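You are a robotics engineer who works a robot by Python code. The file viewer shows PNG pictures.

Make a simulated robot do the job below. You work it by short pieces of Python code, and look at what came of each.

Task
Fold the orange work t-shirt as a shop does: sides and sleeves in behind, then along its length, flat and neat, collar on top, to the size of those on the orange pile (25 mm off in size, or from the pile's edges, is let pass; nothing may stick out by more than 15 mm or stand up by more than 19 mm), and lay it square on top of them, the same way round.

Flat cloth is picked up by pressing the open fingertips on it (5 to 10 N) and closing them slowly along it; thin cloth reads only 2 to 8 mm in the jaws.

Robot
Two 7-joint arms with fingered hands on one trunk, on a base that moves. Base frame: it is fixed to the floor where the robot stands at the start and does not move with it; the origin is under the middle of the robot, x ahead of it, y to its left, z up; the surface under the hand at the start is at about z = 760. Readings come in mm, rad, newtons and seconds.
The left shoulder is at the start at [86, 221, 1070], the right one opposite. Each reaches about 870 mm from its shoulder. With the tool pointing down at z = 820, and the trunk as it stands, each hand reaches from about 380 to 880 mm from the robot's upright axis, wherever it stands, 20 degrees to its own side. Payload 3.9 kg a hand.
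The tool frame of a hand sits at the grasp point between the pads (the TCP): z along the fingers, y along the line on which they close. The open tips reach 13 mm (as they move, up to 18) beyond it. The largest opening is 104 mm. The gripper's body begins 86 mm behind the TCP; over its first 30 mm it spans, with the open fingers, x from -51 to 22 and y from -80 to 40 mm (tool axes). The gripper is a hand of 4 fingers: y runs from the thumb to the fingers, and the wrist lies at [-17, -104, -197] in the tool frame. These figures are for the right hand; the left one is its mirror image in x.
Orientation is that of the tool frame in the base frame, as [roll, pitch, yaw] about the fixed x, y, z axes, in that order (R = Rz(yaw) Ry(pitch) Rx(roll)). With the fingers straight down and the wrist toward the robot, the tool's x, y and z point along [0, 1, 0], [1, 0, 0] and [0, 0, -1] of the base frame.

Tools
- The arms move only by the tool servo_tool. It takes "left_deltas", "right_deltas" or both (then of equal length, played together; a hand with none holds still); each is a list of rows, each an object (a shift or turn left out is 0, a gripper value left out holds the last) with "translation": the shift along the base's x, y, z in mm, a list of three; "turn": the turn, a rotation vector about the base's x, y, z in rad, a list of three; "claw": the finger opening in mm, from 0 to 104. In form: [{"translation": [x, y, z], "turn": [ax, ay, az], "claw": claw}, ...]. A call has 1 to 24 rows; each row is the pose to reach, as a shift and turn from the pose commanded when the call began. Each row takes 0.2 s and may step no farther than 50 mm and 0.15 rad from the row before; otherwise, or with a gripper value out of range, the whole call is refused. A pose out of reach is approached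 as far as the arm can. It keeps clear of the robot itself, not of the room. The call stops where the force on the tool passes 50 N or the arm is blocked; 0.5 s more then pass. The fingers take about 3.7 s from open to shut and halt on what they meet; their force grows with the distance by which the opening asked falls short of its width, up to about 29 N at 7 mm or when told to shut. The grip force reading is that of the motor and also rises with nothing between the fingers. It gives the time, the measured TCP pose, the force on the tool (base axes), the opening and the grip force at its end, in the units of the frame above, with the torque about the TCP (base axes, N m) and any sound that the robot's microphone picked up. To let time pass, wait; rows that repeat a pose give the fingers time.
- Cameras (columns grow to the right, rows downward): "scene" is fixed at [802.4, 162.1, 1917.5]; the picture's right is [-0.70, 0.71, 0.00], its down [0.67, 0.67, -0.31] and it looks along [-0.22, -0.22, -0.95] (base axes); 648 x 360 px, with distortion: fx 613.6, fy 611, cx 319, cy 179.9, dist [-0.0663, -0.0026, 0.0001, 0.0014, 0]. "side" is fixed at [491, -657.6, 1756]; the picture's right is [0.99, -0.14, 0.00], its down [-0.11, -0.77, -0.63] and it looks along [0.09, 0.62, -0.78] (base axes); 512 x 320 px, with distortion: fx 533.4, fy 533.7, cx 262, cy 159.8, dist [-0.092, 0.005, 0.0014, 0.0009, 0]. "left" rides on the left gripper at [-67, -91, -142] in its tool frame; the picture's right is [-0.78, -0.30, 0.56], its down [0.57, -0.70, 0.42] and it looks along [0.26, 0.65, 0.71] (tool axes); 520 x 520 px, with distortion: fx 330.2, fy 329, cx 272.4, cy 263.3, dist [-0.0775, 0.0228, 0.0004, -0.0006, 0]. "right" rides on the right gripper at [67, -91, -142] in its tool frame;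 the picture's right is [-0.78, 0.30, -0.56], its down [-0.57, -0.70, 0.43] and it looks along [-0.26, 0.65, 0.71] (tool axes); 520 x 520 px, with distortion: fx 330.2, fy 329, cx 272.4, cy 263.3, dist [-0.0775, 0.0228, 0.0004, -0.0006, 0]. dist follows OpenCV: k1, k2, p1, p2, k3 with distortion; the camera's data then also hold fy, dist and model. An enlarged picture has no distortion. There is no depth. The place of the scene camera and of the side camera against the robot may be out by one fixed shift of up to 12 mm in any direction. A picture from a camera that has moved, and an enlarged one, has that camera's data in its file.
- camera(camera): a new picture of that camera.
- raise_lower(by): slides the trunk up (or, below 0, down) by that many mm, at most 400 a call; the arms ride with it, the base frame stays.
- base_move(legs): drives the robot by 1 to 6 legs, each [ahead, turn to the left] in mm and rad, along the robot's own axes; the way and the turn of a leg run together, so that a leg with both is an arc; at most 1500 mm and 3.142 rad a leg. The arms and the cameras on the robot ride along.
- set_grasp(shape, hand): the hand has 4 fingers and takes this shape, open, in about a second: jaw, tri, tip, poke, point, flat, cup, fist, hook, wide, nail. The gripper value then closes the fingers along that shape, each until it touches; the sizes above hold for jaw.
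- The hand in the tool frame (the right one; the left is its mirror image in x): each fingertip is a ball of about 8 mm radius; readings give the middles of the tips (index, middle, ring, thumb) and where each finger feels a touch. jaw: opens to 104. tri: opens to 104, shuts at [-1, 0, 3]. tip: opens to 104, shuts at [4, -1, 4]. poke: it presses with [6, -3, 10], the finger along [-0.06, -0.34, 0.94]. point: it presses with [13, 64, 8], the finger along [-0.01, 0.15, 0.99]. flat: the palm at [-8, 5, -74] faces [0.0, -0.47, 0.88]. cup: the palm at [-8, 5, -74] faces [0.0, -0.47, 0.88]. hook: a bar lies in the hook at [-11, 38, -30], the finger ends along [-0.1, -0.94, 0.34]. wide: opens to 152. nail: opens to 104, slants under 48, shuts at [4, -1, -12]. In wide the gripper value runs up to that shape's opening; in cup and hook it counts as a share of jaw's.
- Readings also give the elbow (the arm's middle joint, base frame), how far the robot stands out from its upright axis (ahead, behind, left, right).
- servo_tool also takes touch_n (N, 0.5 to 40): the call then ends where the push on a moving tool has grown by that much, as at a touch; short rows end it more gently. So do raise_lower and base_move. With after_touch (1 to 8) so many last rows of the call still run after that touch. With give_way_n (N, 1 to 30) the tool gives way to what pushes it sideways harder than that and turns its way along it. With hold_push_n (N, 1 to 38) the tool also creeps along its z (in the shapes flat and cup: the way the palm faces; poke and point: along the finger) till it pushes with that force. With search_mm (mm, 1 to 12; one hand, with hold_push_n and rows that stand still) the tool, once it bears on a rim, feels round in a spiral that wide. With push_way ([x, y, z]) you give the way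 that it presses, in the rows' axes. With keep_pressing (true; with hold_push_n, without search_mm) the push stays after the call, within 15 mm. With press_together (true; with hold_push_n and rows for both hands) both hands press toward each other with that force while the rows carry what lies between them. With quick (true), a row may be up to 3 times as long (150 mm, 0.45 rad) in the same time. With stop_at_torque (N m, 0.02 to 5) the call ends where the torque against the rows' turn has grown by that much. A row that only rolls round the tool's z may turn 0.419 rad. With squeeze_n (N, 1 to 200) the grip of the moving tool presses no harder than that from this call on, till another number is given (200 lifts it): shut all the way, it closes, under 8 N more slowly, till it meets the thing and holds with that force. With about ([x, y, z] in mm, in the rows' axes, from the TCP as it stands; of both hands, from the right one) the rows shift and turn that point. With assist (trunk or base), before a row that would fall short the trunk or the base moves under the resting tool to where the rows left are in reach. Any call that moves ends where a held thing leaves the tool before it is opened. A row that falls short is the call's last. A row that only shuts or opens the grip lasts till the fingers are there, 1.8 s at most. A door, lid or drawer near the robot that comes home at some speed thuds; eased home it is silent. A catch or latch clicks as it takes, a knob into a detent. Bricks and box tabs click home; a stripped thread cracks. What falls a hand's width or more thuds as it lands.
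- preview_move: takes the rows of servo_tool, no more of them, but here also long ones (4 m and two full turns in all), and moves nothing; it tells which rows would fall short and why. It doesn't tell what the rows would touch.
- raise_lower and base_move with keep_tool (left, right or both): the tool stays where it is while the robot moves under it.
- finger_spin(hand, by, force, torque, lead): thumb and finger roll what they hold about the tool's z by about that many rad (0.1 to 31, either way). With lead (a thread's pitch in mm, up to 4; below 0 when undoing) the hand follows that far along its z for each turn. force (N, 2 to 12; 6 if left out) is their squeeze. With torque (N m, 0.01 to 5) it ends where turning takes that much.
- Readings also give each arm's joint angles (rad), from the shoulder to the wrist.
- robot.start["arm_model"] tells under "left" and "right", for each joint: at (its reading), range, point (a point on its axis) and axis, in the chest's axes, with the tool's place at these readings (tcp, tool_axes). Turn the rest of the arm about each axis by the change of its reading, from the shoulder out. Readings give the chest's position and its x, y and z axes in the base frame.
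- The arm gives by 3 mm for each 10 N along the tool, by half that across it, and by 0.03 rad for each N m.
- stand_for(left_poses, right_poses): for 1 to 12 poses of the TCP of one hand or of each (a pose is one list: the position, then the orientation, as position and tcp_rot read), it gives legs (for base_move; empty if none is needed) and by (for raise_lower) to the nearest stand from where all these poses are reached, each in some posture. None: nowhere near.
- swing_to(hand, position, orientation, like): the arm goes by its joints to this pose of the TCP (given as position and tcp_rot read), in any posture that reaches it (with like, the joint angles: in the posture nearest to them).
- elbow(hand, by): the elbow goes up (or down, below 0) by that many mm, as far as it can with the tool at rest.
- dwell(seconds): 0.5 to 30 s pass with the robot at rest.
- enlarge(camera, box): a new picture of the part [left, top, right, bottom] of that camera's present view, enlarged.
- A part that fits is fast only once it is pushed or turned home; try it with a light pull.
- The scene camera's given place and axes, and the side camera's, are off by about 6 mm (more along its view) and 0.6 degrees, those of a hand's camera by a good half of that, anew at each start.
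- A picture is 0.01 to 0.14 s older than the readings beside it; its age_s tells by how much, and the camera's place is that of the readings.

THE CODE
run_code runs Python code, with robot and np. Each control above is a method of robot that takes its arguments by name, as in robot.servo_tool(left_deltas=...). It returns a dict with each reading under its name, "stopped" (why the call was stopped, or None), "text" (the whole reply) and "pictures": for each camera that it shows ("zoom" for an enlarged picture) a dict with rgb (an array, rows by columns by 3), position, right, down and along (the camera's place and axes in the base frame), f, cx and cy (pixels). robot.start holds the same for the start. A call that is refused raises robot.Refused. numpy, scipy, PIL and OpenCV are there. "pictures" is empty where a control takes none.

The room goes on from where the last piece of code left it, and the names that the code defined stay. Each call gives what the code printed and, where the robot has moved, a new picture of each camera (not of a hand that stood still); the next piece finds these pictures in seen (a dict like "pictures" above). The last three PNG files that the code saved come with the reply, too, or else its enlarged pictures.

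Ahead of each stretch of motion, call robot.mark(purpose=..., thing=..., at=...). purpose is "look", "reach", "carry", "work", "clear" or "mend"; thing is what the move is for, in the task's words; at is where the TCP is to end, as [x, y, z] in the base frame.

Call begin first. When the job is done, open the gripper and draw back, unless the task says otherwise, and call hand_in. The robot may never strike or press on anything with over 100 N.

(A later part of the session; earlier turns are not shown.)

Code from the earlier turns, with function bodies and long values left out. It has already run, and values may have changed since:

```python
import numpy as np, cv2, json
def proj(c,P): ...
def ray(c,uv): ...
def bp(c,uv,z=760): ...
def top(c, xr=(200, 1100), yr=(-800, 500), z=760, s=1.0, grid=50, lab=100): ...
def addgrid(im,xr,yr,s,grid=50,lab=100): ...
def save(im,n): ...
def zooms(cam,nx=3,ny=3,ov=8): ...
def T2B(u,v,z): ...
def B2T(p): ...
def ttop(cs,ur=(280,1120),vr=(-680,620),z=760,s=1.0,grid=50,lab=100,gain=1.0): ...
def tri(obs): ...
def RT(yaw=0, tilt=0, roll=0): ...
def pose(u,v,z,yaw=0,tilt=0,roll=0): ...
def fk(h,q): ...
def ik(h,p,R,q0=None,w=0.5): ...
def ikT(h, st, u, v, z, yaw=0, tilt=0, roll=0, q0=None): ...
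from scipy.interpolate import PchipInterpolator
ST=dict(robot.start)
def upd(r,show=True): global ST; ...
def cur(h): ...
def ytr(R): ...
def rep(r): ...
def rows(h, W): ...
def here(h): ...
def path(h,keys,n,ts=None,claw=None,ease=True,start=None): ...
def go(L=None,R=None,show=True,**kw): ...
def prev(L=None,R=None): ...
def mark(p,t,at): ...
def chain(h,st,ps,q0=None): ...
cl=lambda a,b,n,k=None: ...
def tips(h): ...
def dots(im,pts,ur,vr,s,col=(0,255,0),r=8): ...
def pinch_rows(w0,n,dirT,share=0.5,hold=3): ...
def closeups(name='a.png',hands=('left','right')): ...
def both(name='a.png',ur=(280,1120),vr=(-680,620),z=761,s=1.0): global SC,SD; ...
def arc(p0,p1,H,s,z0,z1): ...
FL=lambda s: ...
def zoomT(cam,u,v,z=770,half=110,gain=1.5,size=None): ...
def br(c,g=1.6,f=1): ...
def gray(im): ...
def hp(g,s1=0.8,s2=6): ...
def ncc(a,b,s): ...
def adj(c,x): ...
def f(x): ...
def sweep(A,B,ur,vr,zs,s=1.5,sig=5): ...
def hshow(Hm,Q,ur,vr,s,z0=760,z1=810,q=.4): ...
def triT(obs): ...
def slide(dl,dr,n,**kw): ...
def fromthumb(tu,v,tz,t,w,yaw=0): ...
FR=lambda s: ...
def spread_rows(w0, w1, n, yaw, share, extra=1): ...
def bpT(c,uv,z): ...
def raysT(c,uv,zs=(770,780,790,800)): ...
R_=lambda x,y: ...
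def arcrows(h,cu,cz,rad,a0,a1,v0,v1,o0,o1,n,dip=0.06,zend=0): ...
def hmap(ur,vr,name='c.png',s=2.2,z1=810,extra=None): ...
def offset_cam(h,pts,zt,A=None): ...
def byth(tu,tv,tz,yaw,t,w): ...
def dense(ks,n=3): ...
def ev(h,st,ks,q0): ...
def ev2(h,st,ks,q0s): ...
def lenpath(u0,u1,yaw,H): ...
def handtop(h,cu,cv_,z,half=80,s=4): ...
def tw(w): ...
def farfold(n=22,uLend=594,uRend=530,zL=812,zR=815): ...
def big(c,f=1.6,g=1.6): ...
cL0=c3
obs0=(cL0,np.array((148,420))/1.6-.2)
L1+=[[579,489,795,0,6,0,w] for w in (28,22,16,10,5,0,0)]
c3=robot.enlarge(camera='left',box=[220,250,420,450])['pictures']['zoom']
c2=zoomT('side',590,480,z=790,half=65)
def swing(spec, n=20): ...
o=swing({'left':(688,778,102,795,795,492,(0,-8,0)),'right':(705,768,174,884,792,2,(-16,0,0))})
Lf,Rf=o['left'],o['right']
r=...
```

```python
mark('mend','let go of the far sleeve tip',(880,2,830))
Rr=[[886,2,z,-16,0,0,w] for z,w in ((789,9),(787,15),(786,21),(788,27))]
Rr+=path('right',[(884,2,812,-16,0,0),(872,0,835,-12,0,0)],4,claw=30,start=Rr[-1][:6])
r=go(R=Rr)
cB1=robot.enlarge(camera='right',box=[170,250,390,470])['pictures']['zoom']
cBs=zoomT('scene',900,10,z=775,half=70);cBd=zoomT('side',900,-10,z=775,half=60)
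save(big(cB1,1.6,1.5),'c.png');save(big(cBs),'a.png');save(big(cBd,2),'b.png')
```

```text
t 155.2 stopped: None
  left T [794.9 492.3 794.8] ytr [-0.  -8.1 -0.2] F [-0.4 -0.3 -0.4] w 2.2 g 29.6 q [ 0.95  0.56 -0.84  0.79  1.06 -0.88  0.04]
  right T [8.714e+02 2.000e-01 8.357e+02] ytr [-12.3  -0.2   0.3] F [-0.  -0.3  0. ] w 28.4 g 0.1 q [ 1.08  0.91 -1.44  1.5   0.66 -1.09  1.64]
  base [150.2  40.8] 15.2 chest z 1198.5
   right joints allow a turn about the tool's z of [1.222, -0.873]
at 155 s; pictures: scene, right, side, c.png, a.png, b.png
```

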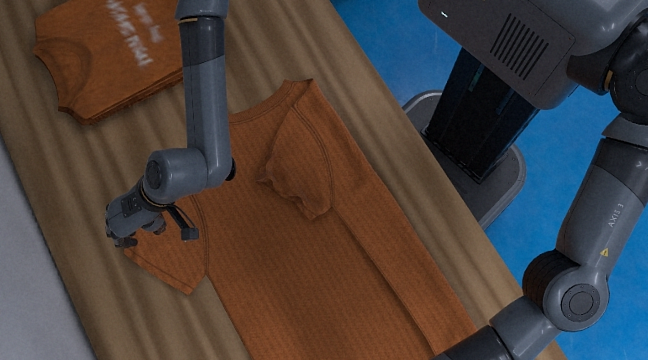

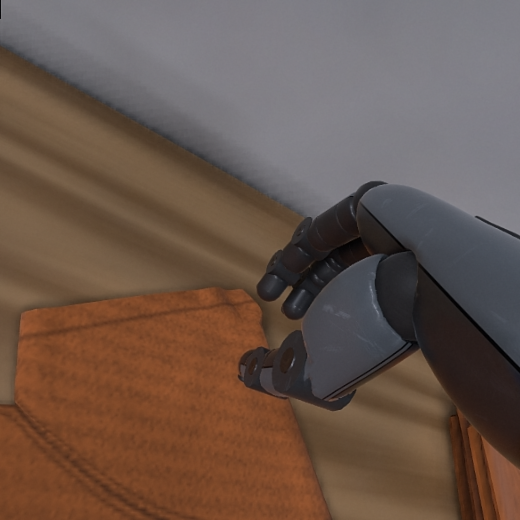

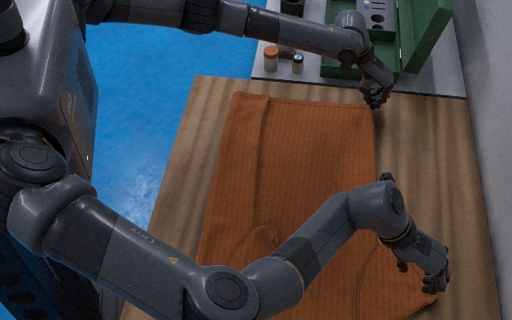

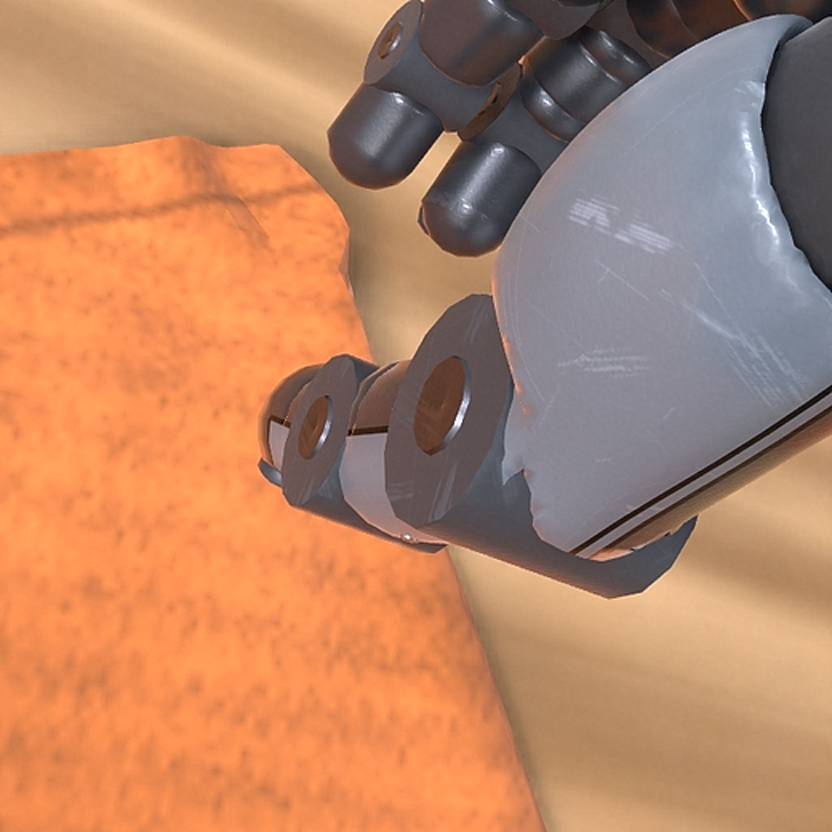

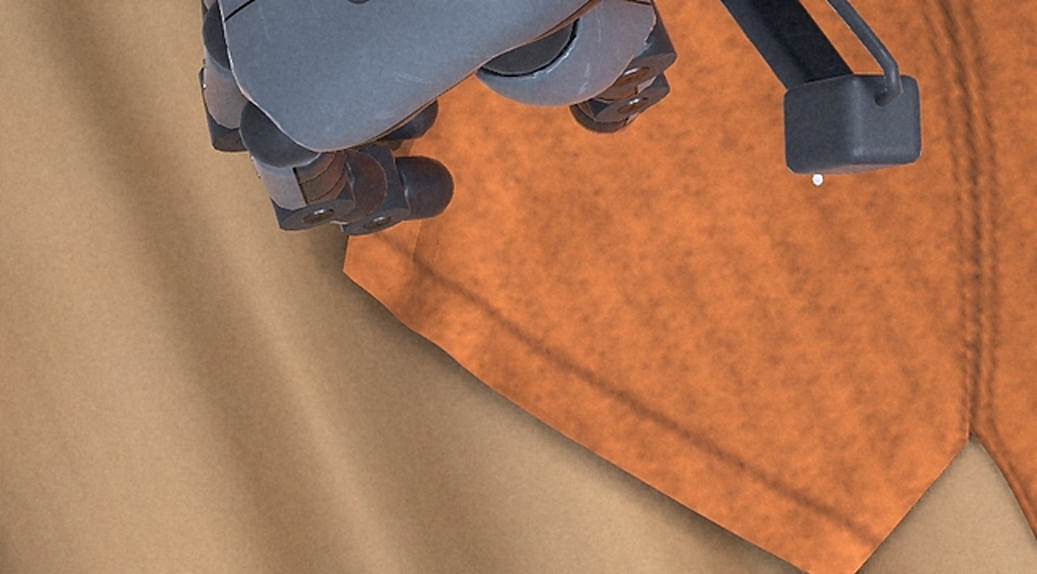

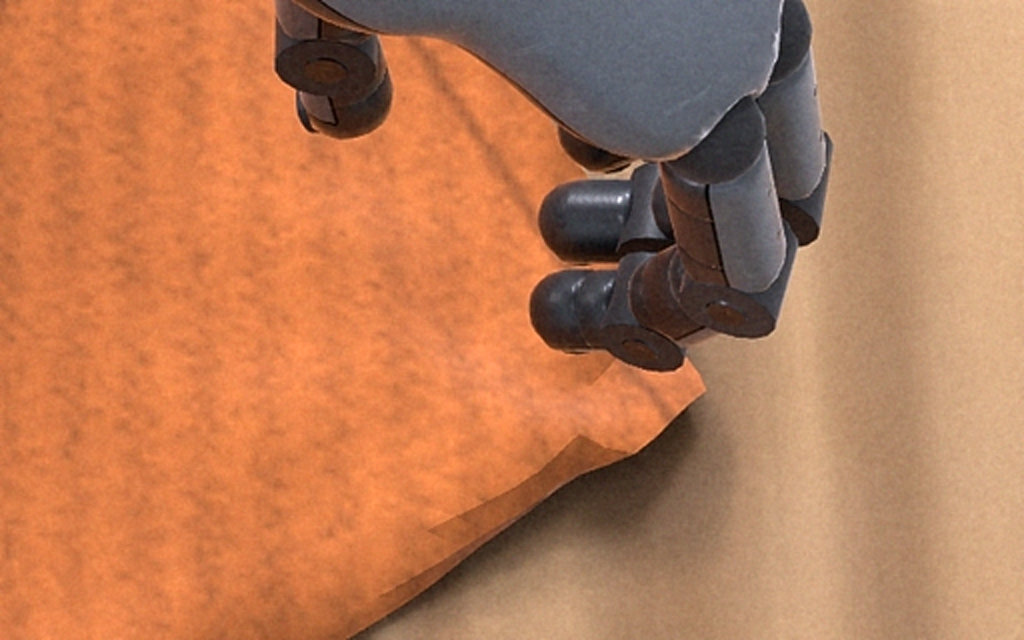

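```python
c1=zoomT('scene',622,10,z=775,half=55)
im=ttop([c1],(570,670),(-70,100),775,6,grid=0,gain=1.0).astype(float)
g=im.mean(2);g=cv2.GaussianBlur(g,(0,0),1.5);lo,hi=np.percentile(g[g>5],[0.5,99.7]);g=np.clip((g-lo)/(hi-lo),0,1)**0.9*255
save(addgrid(np.dstack([g]*3).astype(np.uint8),(570,670),(-70,100),6,10,20),'a.png')
save(big(c1,1.7,1.8),'b.png')
```

```text
at 155 s; pictures: a.png, b.png
```

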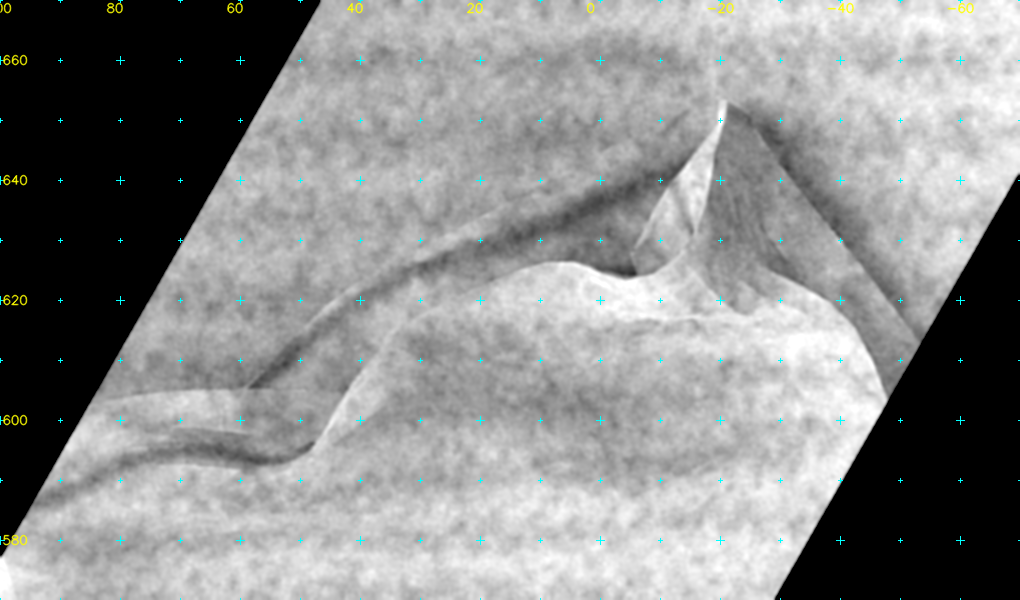

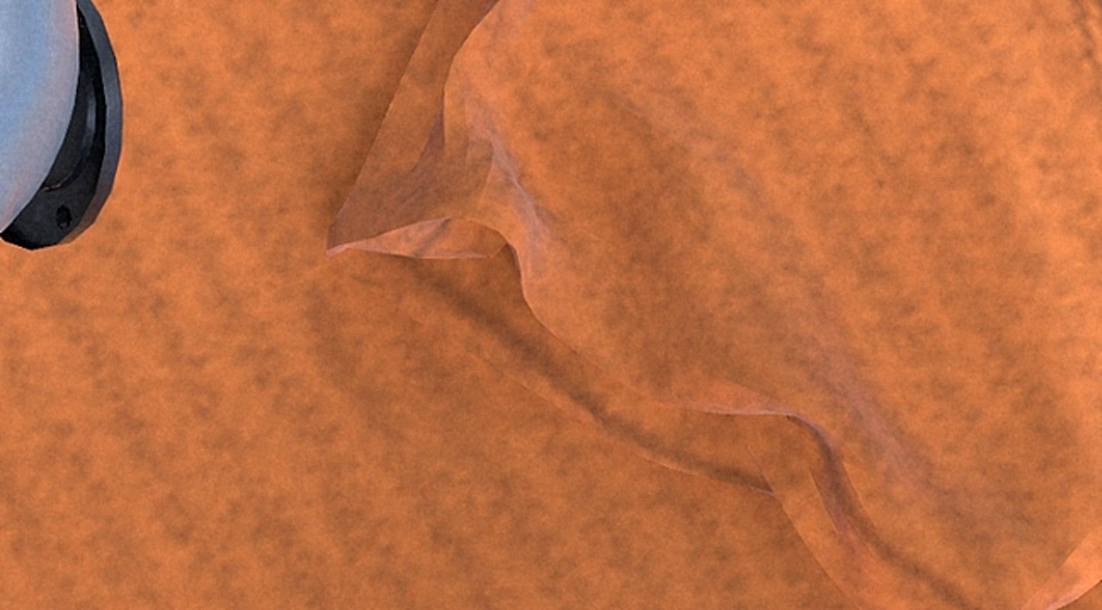

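```python
Rr=path('right',[(760,-5,850,28,0,0),(648,-12,822,68,0,0)],15,claw=30)
r=prev(R=Rr)
if 'every row is in reach' in r['text']:
    mark('mend','near sleeve tip of the orange t-shirt',(642,-12,772))
    r=go(R=Rr)
    cN1=robot.enlarge(camera='right',box=[130,270,370,510])['pictures']['zoom']
    cNs=zoomT('scene',625,0,z=775,half=70);cNd=zoomT('side',625,-10,z=775,half=65)
    save(big(cN1,1.6,1.5),'c.png');save(big(cNs),'a.png');save(big(cNd,2),'b.png')
```

```text
every row is in reach
right fingertips at the last pose, as now bent (base frame): [[629.0, -159.0, 818.0], [644.0, -172.0, 818.0], [661.0, -183.0, 822.0], [608.0, -202.0, 819.0]]
t 158.6 stopped: None
  left T [794.8 492.2 794.7] ytr [-0.  -8.1 -0.2] F [-0.5  0.1 -0.6] w 2.2 g 29.0 q [ 0.95  0.56 -0.83  0.79  1.06 -0.88  0.04]
  right T [649.  -12.4 821.9] ytr [68.2  0.  -0.2] F [ 0.1 -0.5 -0.1] w 28.4 g 0.0 q [ 1.14  1.45 -1.81  2.18  0.8  -0.29  0.49]
  base [150.2  40.8] 15.2 chest z 1198.5
   right joints allow a turn about the tool's z of [2.443, 0.0]
at 159 s; pictures: scene, right, side, c.png, a.png, b.png
```

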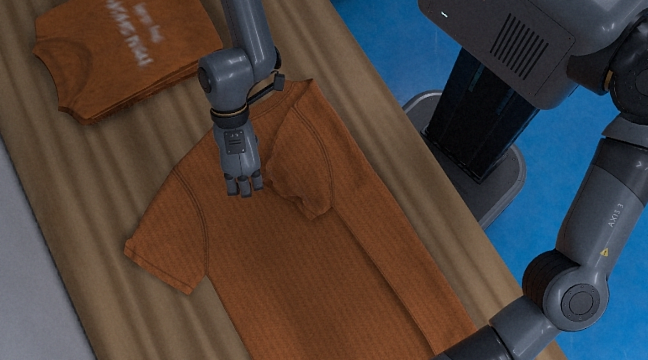

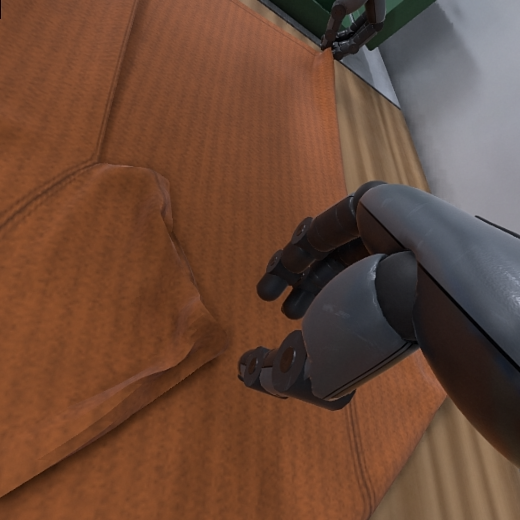

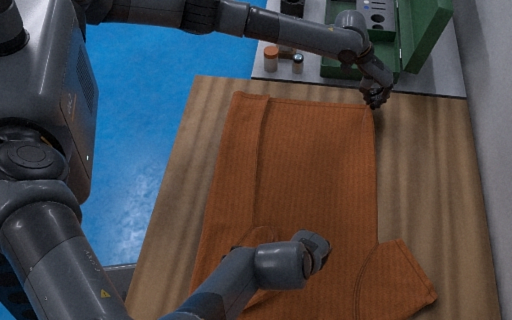

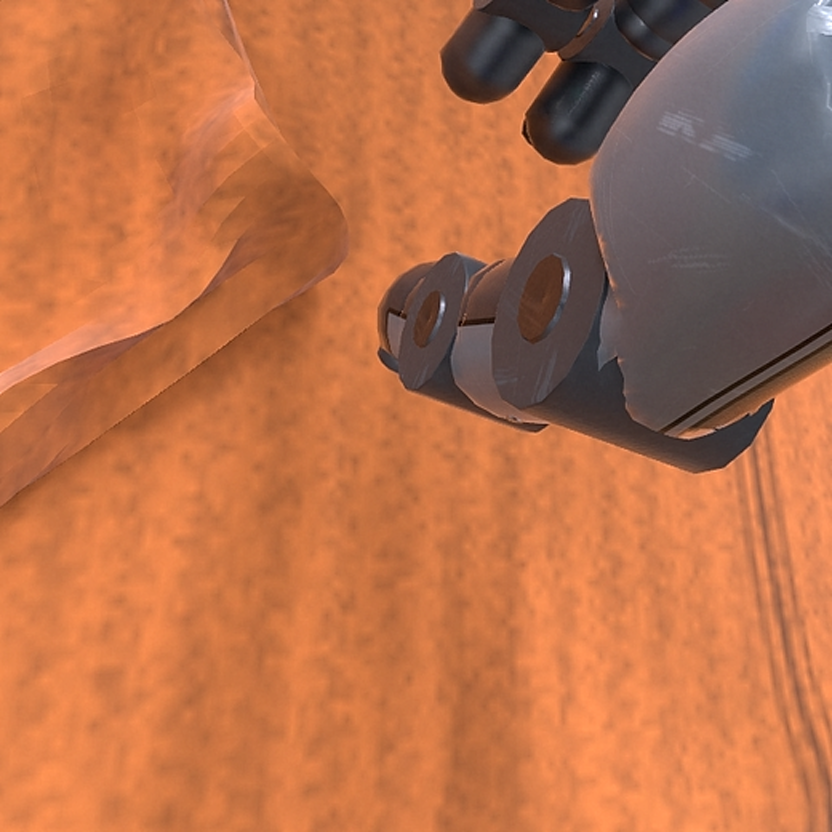

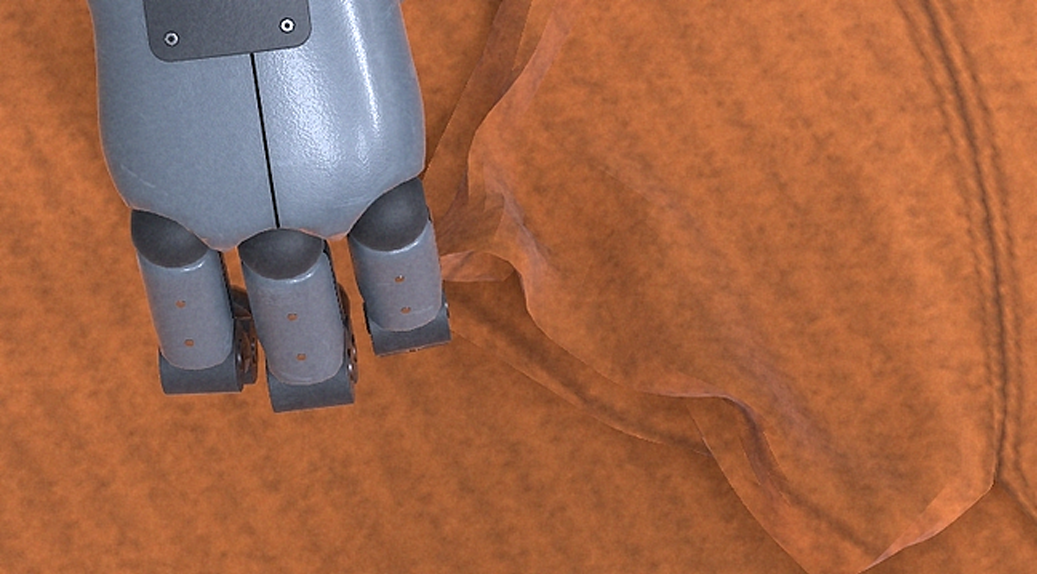

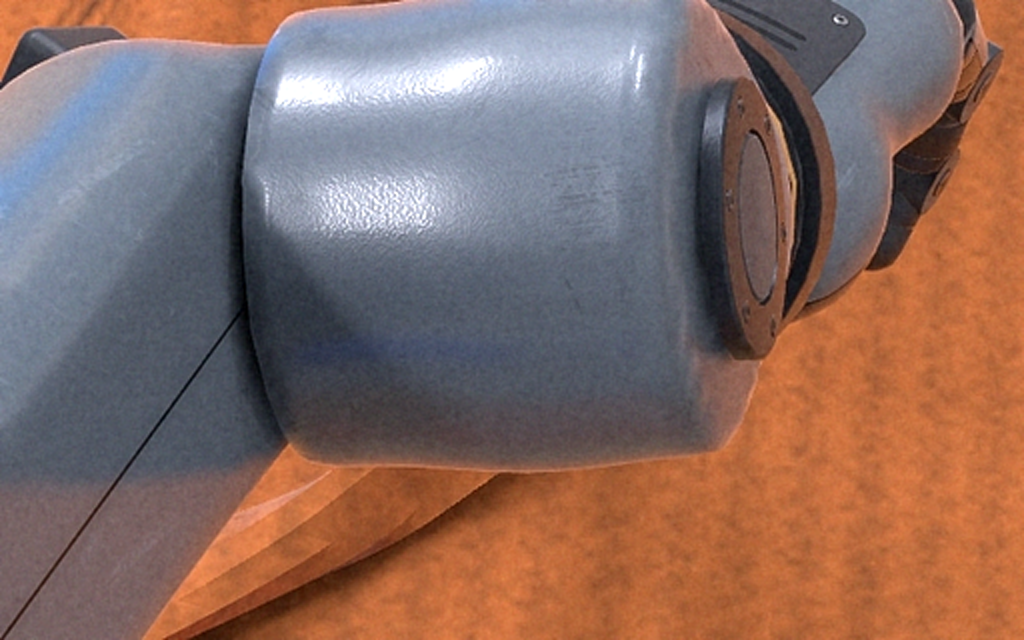

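```python
for zt in (758,762,766):
    print(zt,offset_cam('right',[(680,60),(690,140),(610,-120)],zt))
for nm,p in (('up',(347,225)),('low',(343,262)),('crest',(254,85)),('mid',(305,170)),('wallbot',(200,367))):
    print(nm,[np.round(bpT(cN1,np.array(p)/1.6-.2,z),0) for z in (765,775,785,792)])
for nm,p in (('tipF',(328,253)),('tipB',(333,228)),('crest',(470,219)),('crest2',(515,250))):
    print(nm,[np.round(bpT(c1,np.array(p)/1.7-.2,z),0) for z in (765,775,785,792)])
```

```text
758 [(680, 60, 0.24, -6.0, 12.0), (690, 140, 0.91, -7.0, 12.0), (610, -120, 0.05, -15.0, 12.0)]
762 [(680, 60, 0.21, -8.5, 9.0), (690, 140, 0.79, -9.5, 7.5), (610, -120, 0.04, -3.5, 11.5)]
766 [(680, 60, 0.2, -10.5, 6.5), (690, 140, 0.7, -12.0, 3.5), (610, -120, 0.04, -3.5, 12.0)]
up [array([650.,  -2., 765.]), array([645.,  -6., 775.]), array([640.,  -9., 785.]), array([636., -12., 792.])]
low [array([650., -10., 765.]), array([645., -13., 775.]), array([640., -16., 785.]), array([636., -18., 792.])]
crest [array([627.,  23., 765.]), array([623.,  19., 775.]), array([619.,  14., 785.]), array([616.,  11., 792.])]
mid [array([640.,   7., 765.]), array([635.,   4., 775.]), array([631.,  -0., 785.]), array([628.,  -3., 792.])]
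wallbot [array([622., -33., 765.]), array([619., -35., 775.]), array([615., -37., 785.]), array([613., -38., 792.])]
tipF [array([652., -24., 765.]), array([653., -21., 775.]), array([654., -17., 785.]), array([654., -15., 792.])]
tipB [array([649., -28., 765.]), array([650., -24., 775.]), array([651., -21., 785.]), array([651., -18., 792.])]
crest [array([627., -17., 765.]), array([628., -14., 775.]), array([629., -10., 785.]), array([629.,  -8., 792.])]
crest2 [array([622.,  -8., 765.]), array([624.,  -4., 775.]), array([624.,  -1., 785.]), array([625.,   1., 792.])]
at 159 s; pictures: 861_zoom.png, 862_zoom.png, 863_zoom.png
```

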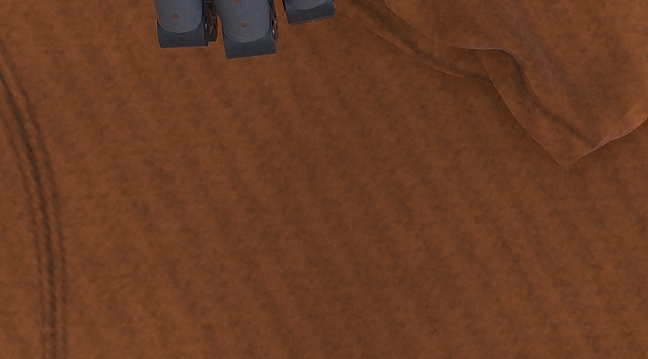

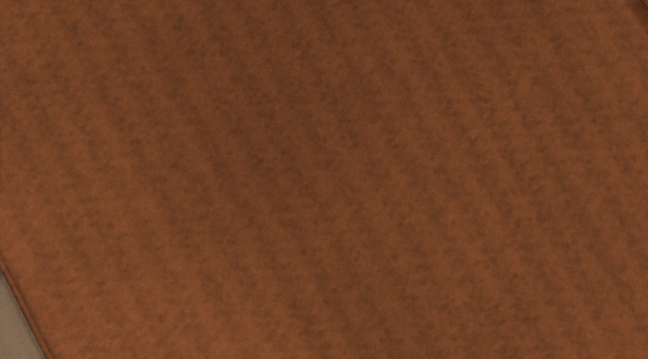

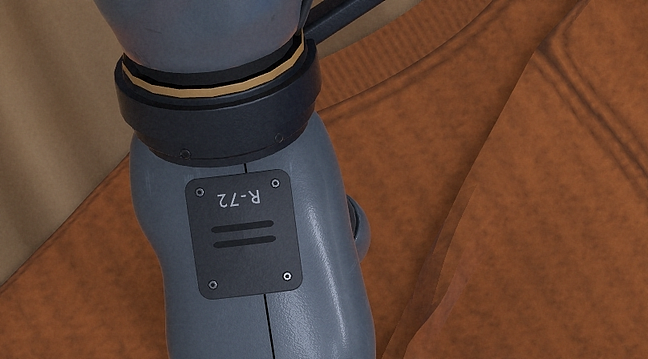

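```python
Rr=path('right',[(641,-9,795,84,0,0),(639,-8,775,86,0,0)],7,claw=[32,36,40,40,40,40,40])
r=prev(R=Rr)
if 'every row is in reach' in r['text']:
    r=go(R=Rr)
    print(tips('right'))
    cN2=robot.enlarge(camera='right',box=[150,220,370,440])['pictures']['zoom']
    save(big(cN2,1.6,1.5),'c.png')
```

```text
every row is in reach
right fingertips at the last pose, as now bent (base frame): [[613.0, -151.0, 771.0], [631.0, -159.0, 771.0], [650.0, -165.0, 775.0], [606.0, -199.0, 772.0]]
t 160.5 stopped: None
  left T [794.7 492.5 794.6] ytr [-0.  -8.1 -0.2] F [-0.5 -0.  -0.4] w 2.2 g 28.9 q [ 0.95  0.56 -0.83  0.79  1.06 -0.88  0.04]
  right T [638.5  -7.7 775. ] ytr [85.9 -0.2  0. ] F [ 0.  -0.4  0.1] w 40.0 g 0.1 q [ 1.45  1.23 -2.14  2.05  1.67 -0.12 -0.44]
  base [150.2  40.8] 15.2 chest z 1198.5
   right joints allow a turn about the tool's z of [0.0, 0.0]
[[631.24224187  20.27455483 771.40158409]
 [651.22614895  17.93548955 770.20482522]
 [672.20256275  18.25344263 774.89832812]
 [636.33644383 -37.33456651 772.2067203 ]]
at 160 s; pictures: scene, right, side, c.png
```

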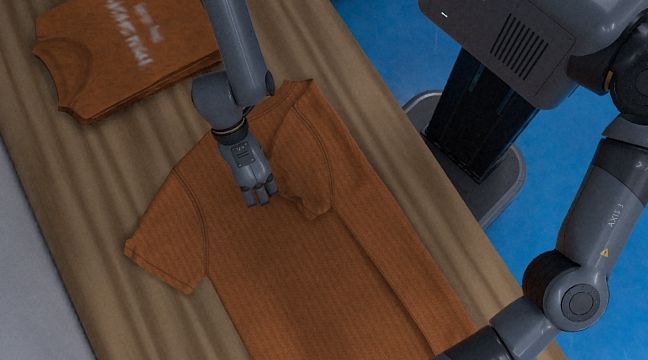

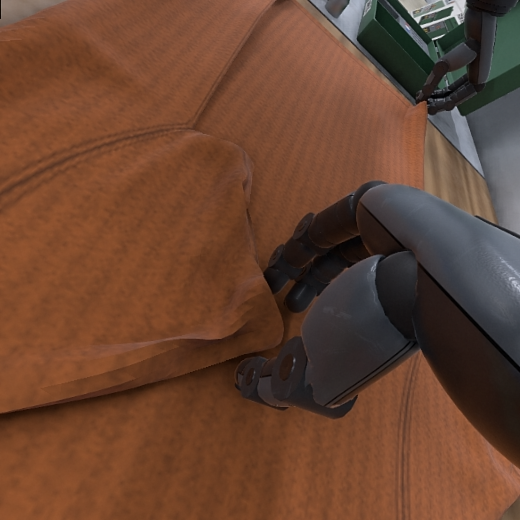

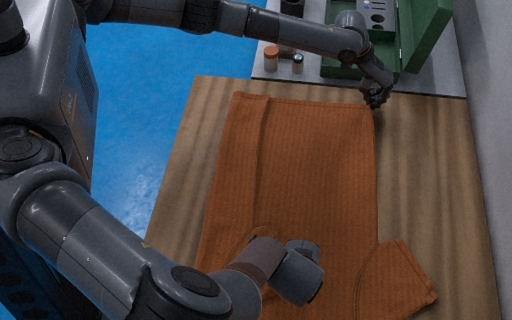

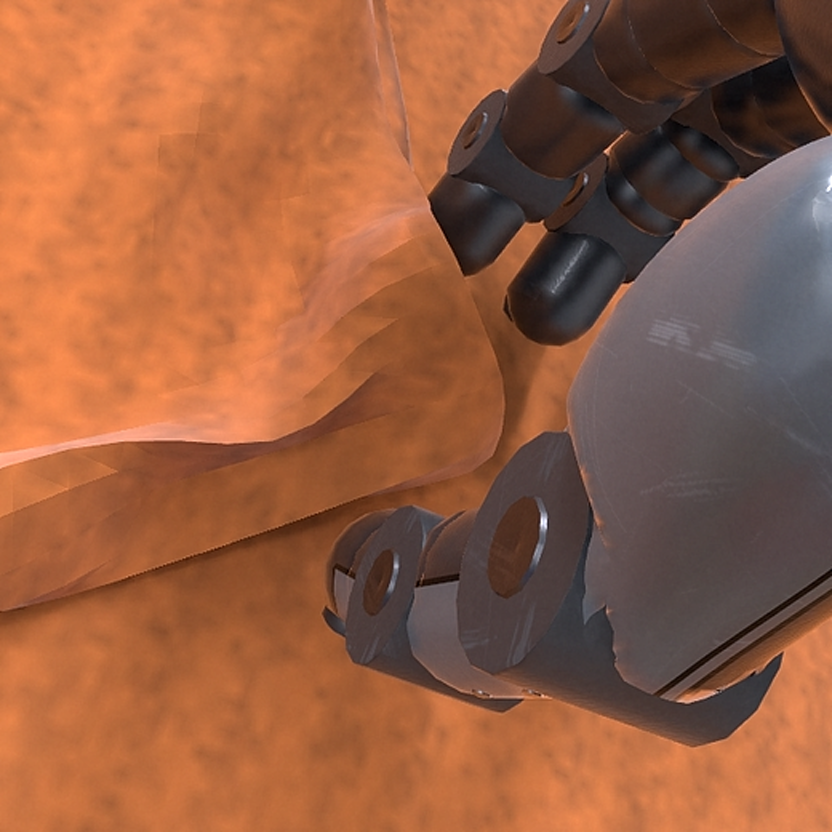

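```python
Rr=[[639,-8,774.5,86,0,0,w] for w in (34,28,22,16,10,5,0,0)]
r=go(R=Rr)
print(ST['right_fingertips'])
if ST['right_gripper_width']>1.0:
    Rr=path('right',[(645,-14,800,84,0,0),(652,-20,812,82,0,0)],6)
    r=go(R=Rr)
cN2=robot.enlarge(camera='right',box=[110,110,410,410])['pictures']['zoom']
cNs=zoomT('scene',615,15,z=785,half=85)
save(big(cN2,1.6,1.5),'c.png');save(big(cNs),'a.png')
```

```text
t 162.9 stopped: None
  left T [794.7 492.2 794.8] ytr [-0.  -8.1 -0.2] F [-0.7 -0.1 -0.5] w 2.2 g 28.5 q [ 0.95  0.56 -0.83  0.79  1.06 -0.88  0.04]
  right T [638.7  -7.8 774.8] ytr [85.9 -0.2  0. ] F [-0.1 -0.4  0.2] w 4.7 g 28.9 q [ 1.45  1.23 -2.13  2.04  1.67 -0.12 -0.44]
  base [150.2  40.8] 15.2 chest z 1198.5
   left_mean force [-0.55, 0.08, -0.35]
   right_mean force [-0.12, -0.38, 0.19]
   right joints allow a turn about the tool's z of [0.0, 0.0]
[[8.1, 12.7, 2.8], [-10.6, 4.4, 1.1], [-30.0, 6.0, 0.2], [-0.3, 2.2, -1.8]]
t 164.6 stopped: None
  left T [794.6 492.1 794.8] ytr [-0.  -8.1 -0.2] F [-0.3 -0.3 -0.5] w 2.2 g 29.1 q [ 0.95  0.56 -0.83  0.79  1.06 -0.88  0.04]
  right T [651.7 -20.  811.3] ytr [82.2  0.4  0. ] F [-0.2 -0.1 -0.1] w 2.9 g 29.1 q [ 1.5   1.34 -2.1   2.1   1.75 -0.18 -0.46]
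  base [150.2  40.8] 15.2 chest z 1200.0
   right joints allow a turn about the tool's z of [0.0, 0.0]
at 165 s; pictures: scene, right, side, c.png, a.png
```

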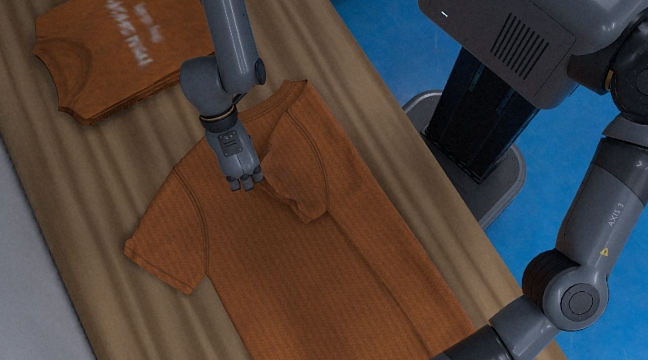

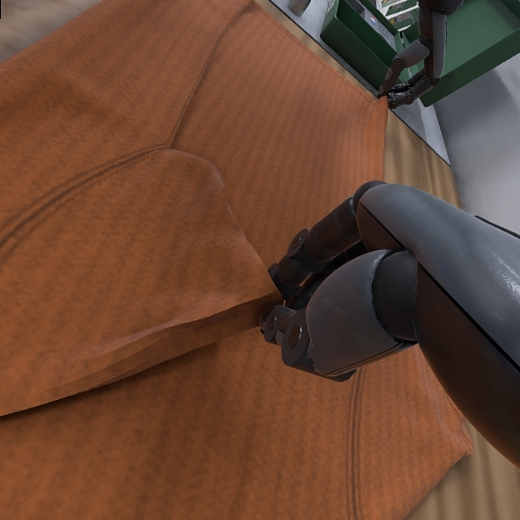

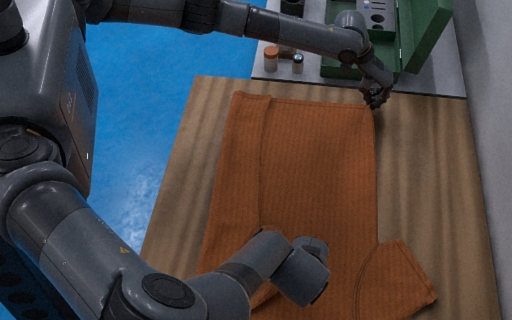

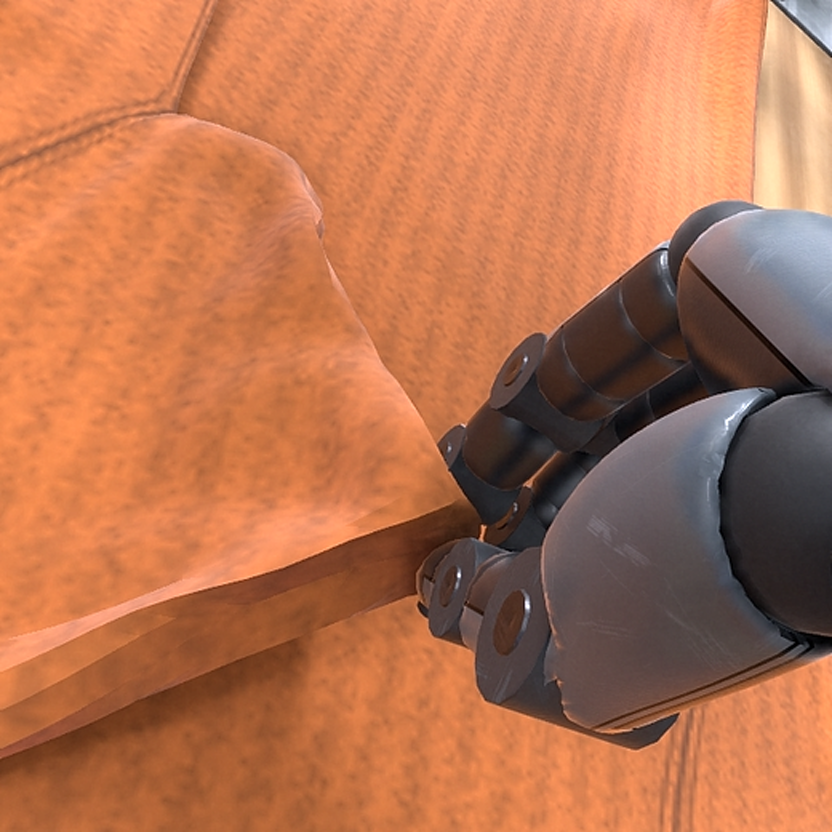

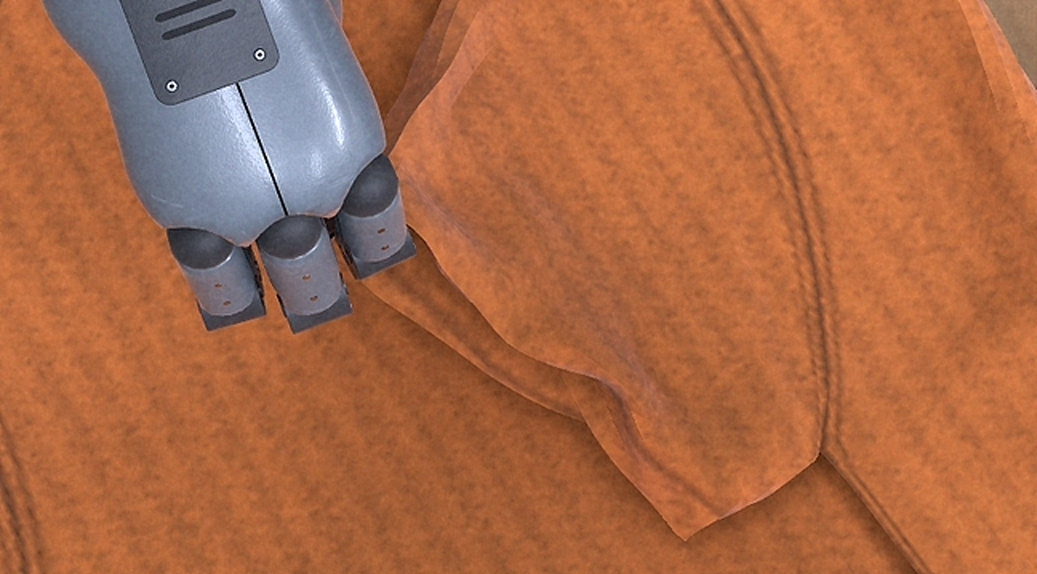

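```python
c1=zoomT('scene',622,35,z=790,half=58)
im=ttop([c1],(540,690),(-50,125),790,5.5,grid=0,gain=1.0).astype(float)
g=im.mean(2);g=cv2.GaussianBlur(g,(0,0),1.2);lo,hi=np.percentile(g[g>5],[0.5,99.0]);g=np.clip((g-lo)/(hi-lo),0,1)**0.9*255
save(big(c1,1.7,1.8),'b.png')
both('a.png',ur=(380,980),vr=(-260,330),s=1.5);save(big(c1,1.7,1.8),'b.png')
cN2=robot.enlarge(camera='right',box=[150,130,320,300])['pictures']['zoom'];save(big(cN2,1.6,1.5),'c.png')
```

```text
at 165 s; pictures: a.png, b.png, c.png
```

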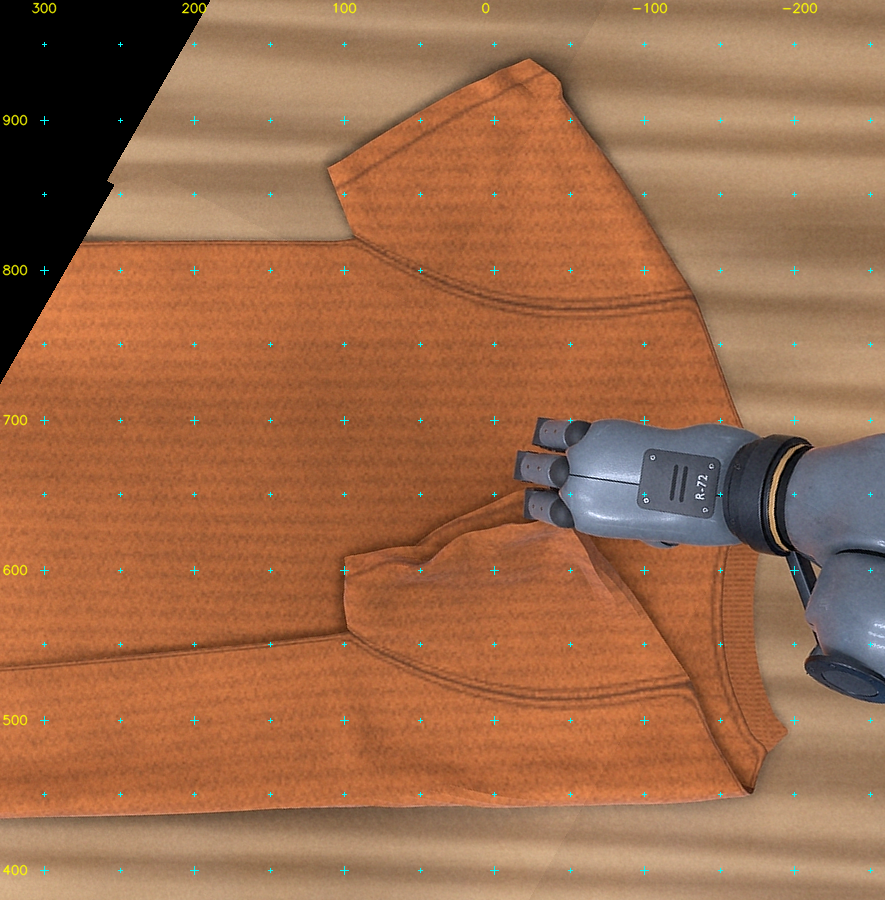

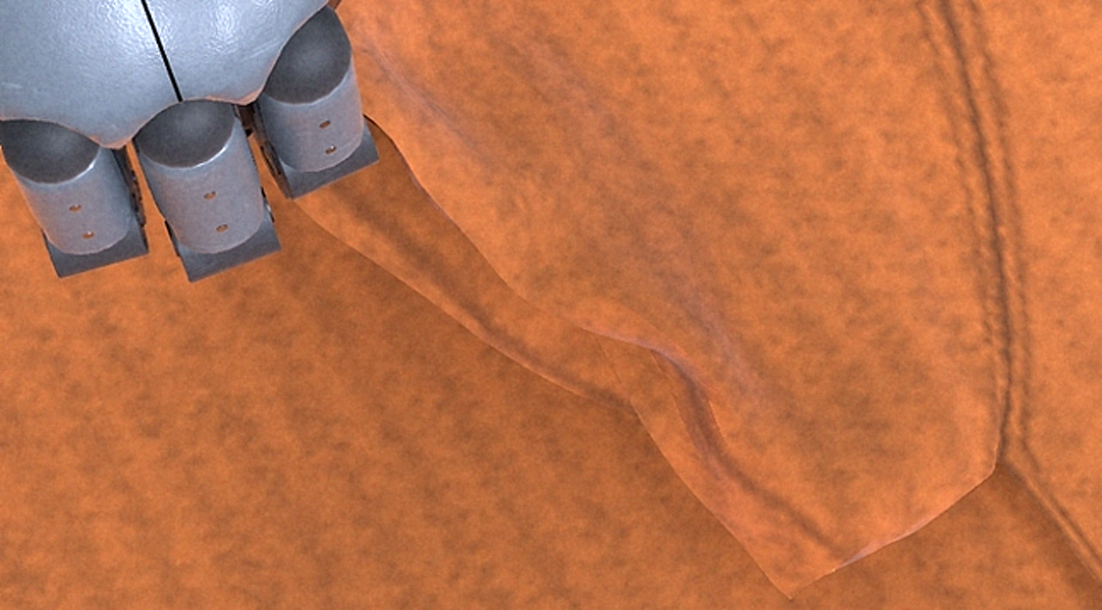

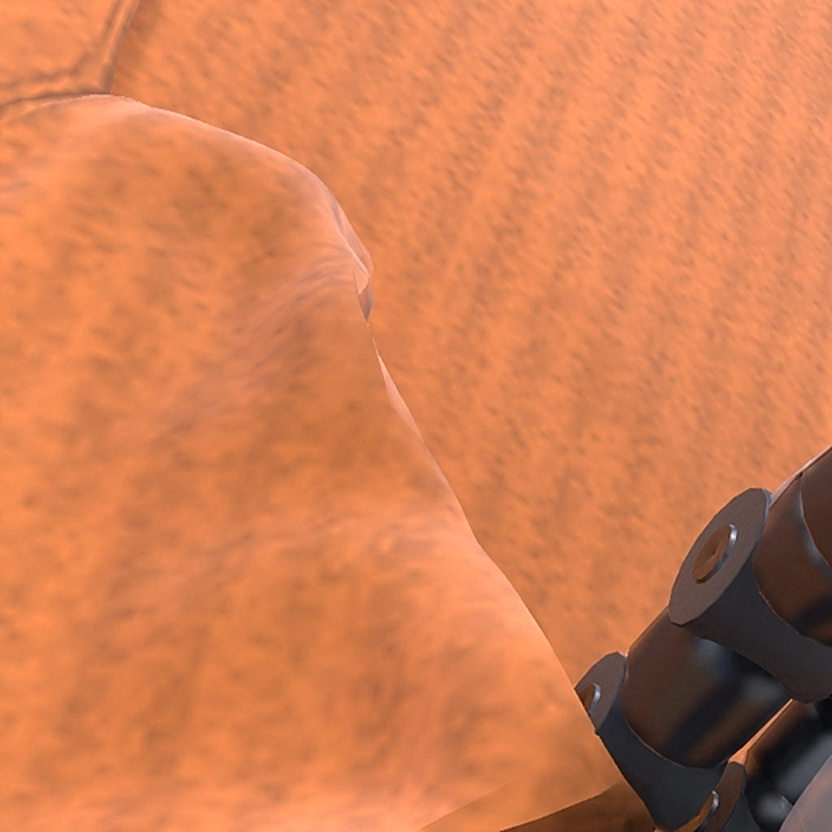

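```python
mark('mend','near cuff of the orange t-shirt',(592,82,785))
L1=[[795,492,z,0,-8,0,w] for z,w in ((793,8),(792,14),(792,20),(794,26))]
L1+=path('left',[(790,488,825,0,-8,0),(700,290,865,0,-8,0),(596,95,845,0,-10,0),(594,84,815,0,-10,0)],20,claw=28,start=L1[-1][:6])
r=prev(L=L1)
if 'every row is in reach' in r['text']:
    r=go(L=L1)
    cL=robot.enlarge(camera='left',box=[220,230,480,490])['pictures']['zoom']
    save(big(cL,1.6,1.8),'c.png')
    c2=zoomT('side',790,480,z=775,half=65);save(big(c2,2),'b.png')
    print(tips('left'))
```

```text
every row is in reach
left fingertips at the last pose, as now bent (base frame): [[604.0, -87.0, 808.0], [604.0, -67.0, 812.0], [607.0, -48.0, 815.0], [597.0, -75.0, 816.0]]
t 170.3 stopped: None
  left T [595.2  83.5 815.3] ytr [ 0.2 -9.9  0.1] F [ 0.2  0.1 -0.3] w 27.0 g 0.0 q [ 0.65  0.39 -1.22  1.9   0.3  -1.5   1.19]
  right T [652.2 -20.  811.5] ytr [82.2  0.4  0. ] F [-0.2  0.1 -0.1] w 2.9 g 28.5 q [ 1.5   1.35 -2.1   2.1   1.75 -0.18 -0.46]
  base [150.2  40.8] 15.2 chest z 1198.0
   left joints allow a turn about the tool's z of [4.014, -0.873]
[[616.42207706  74.78237093 807.83361261]
 [616.17291284  94.78213419 807.37821513]
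 [616.79541331 114.68030436 811.33868446]
 [572.675514    83.33238254 816.17420747]]
at 170 s; pictures: scene, left, side, c.png, b.png
```

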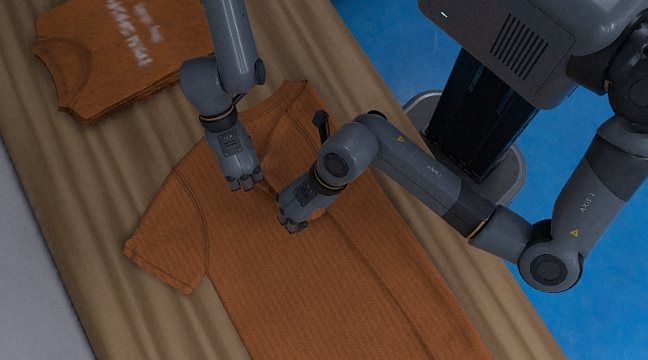

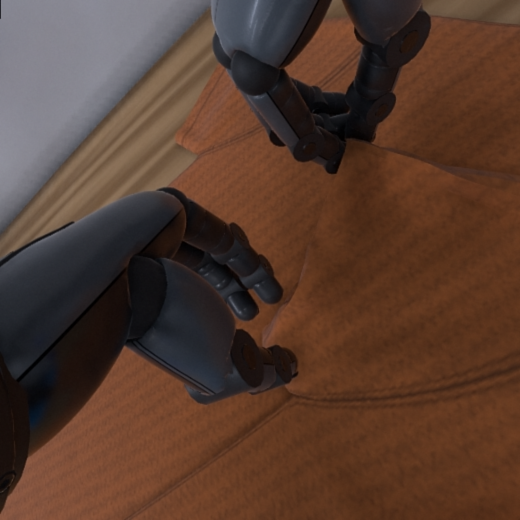

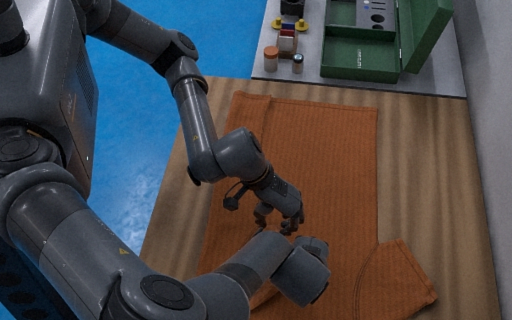

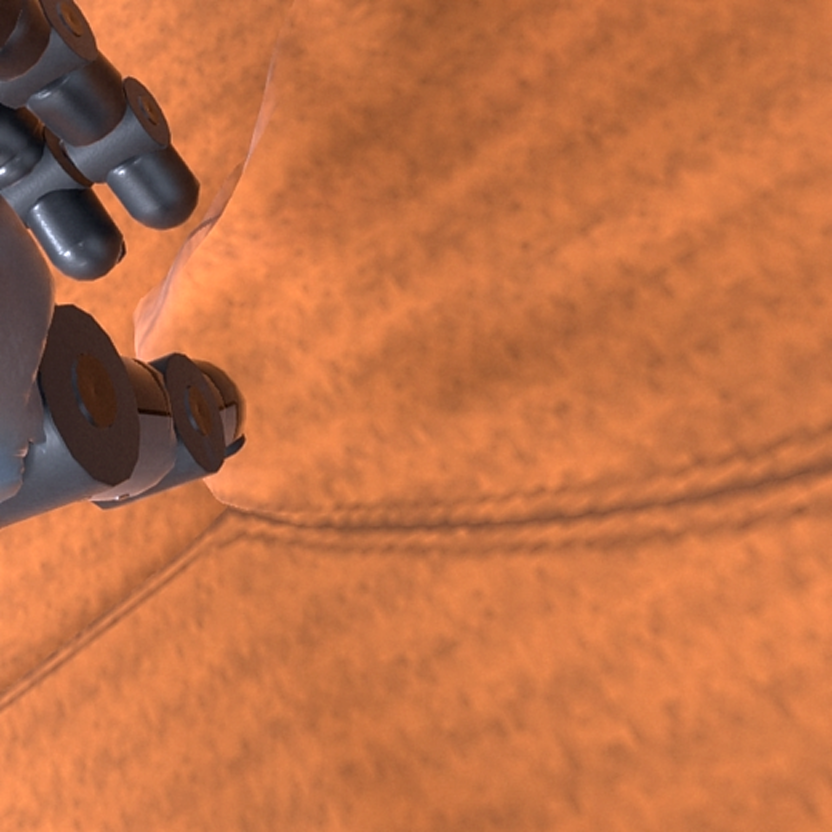

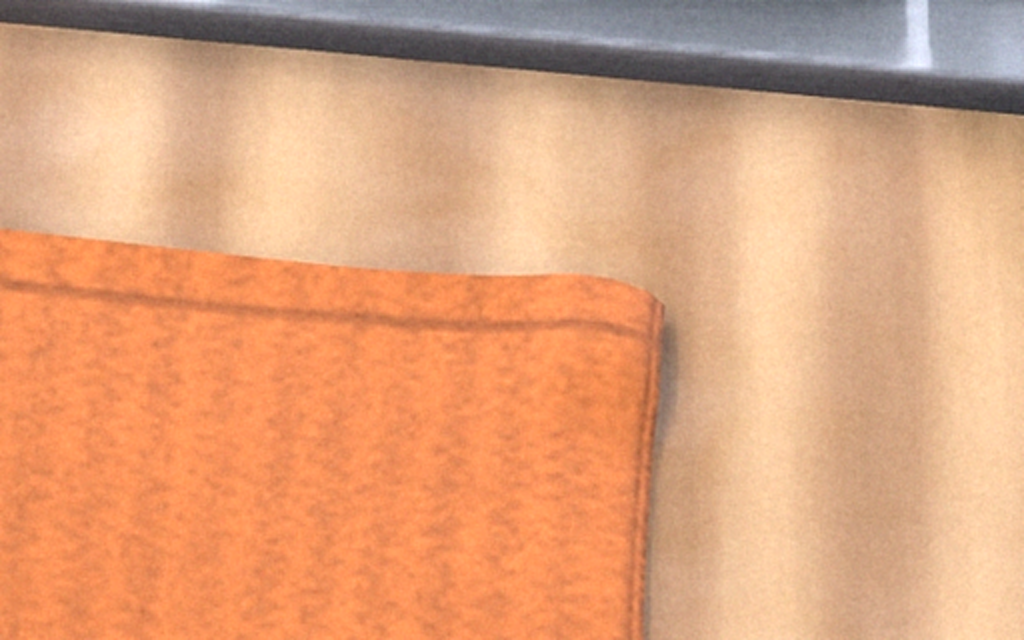

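```python
for zt in (764,768,772):
    print(zt,np.round(bpT(cL,np.array((230,512))/1.6-.2,zt),1),offset_cam('left',[(500,60),(480,140)],zt))
cs=zoomT('scene',615,40,z=790,half=90)
save(big(cs,1.6,1.7),'a.png')
c1old=c1
save(ttop([c1old],(560,660),(20,125),772,7,grid=10,lab=20,gain=1.7),'b.png')
```

```text
764 [568.1 112.2 764. ] [(500, 60, 0.05, 1.0, 1.5), (480, 140, 0.12, -2.0, -3.5)]
768 [567.4 110.4 768. ] [(500, 60, 0.05, 5.0, 10.0), (480, 140, 0.12, -1.0, -5.5)]
772 [566.6 108.5 772. ] [(500, 60, 0.05, 6.0, 8.5), (480, 140, 0.11, -2.0, -13.5)]
at 170 s; pictures: a.png, b.png
```

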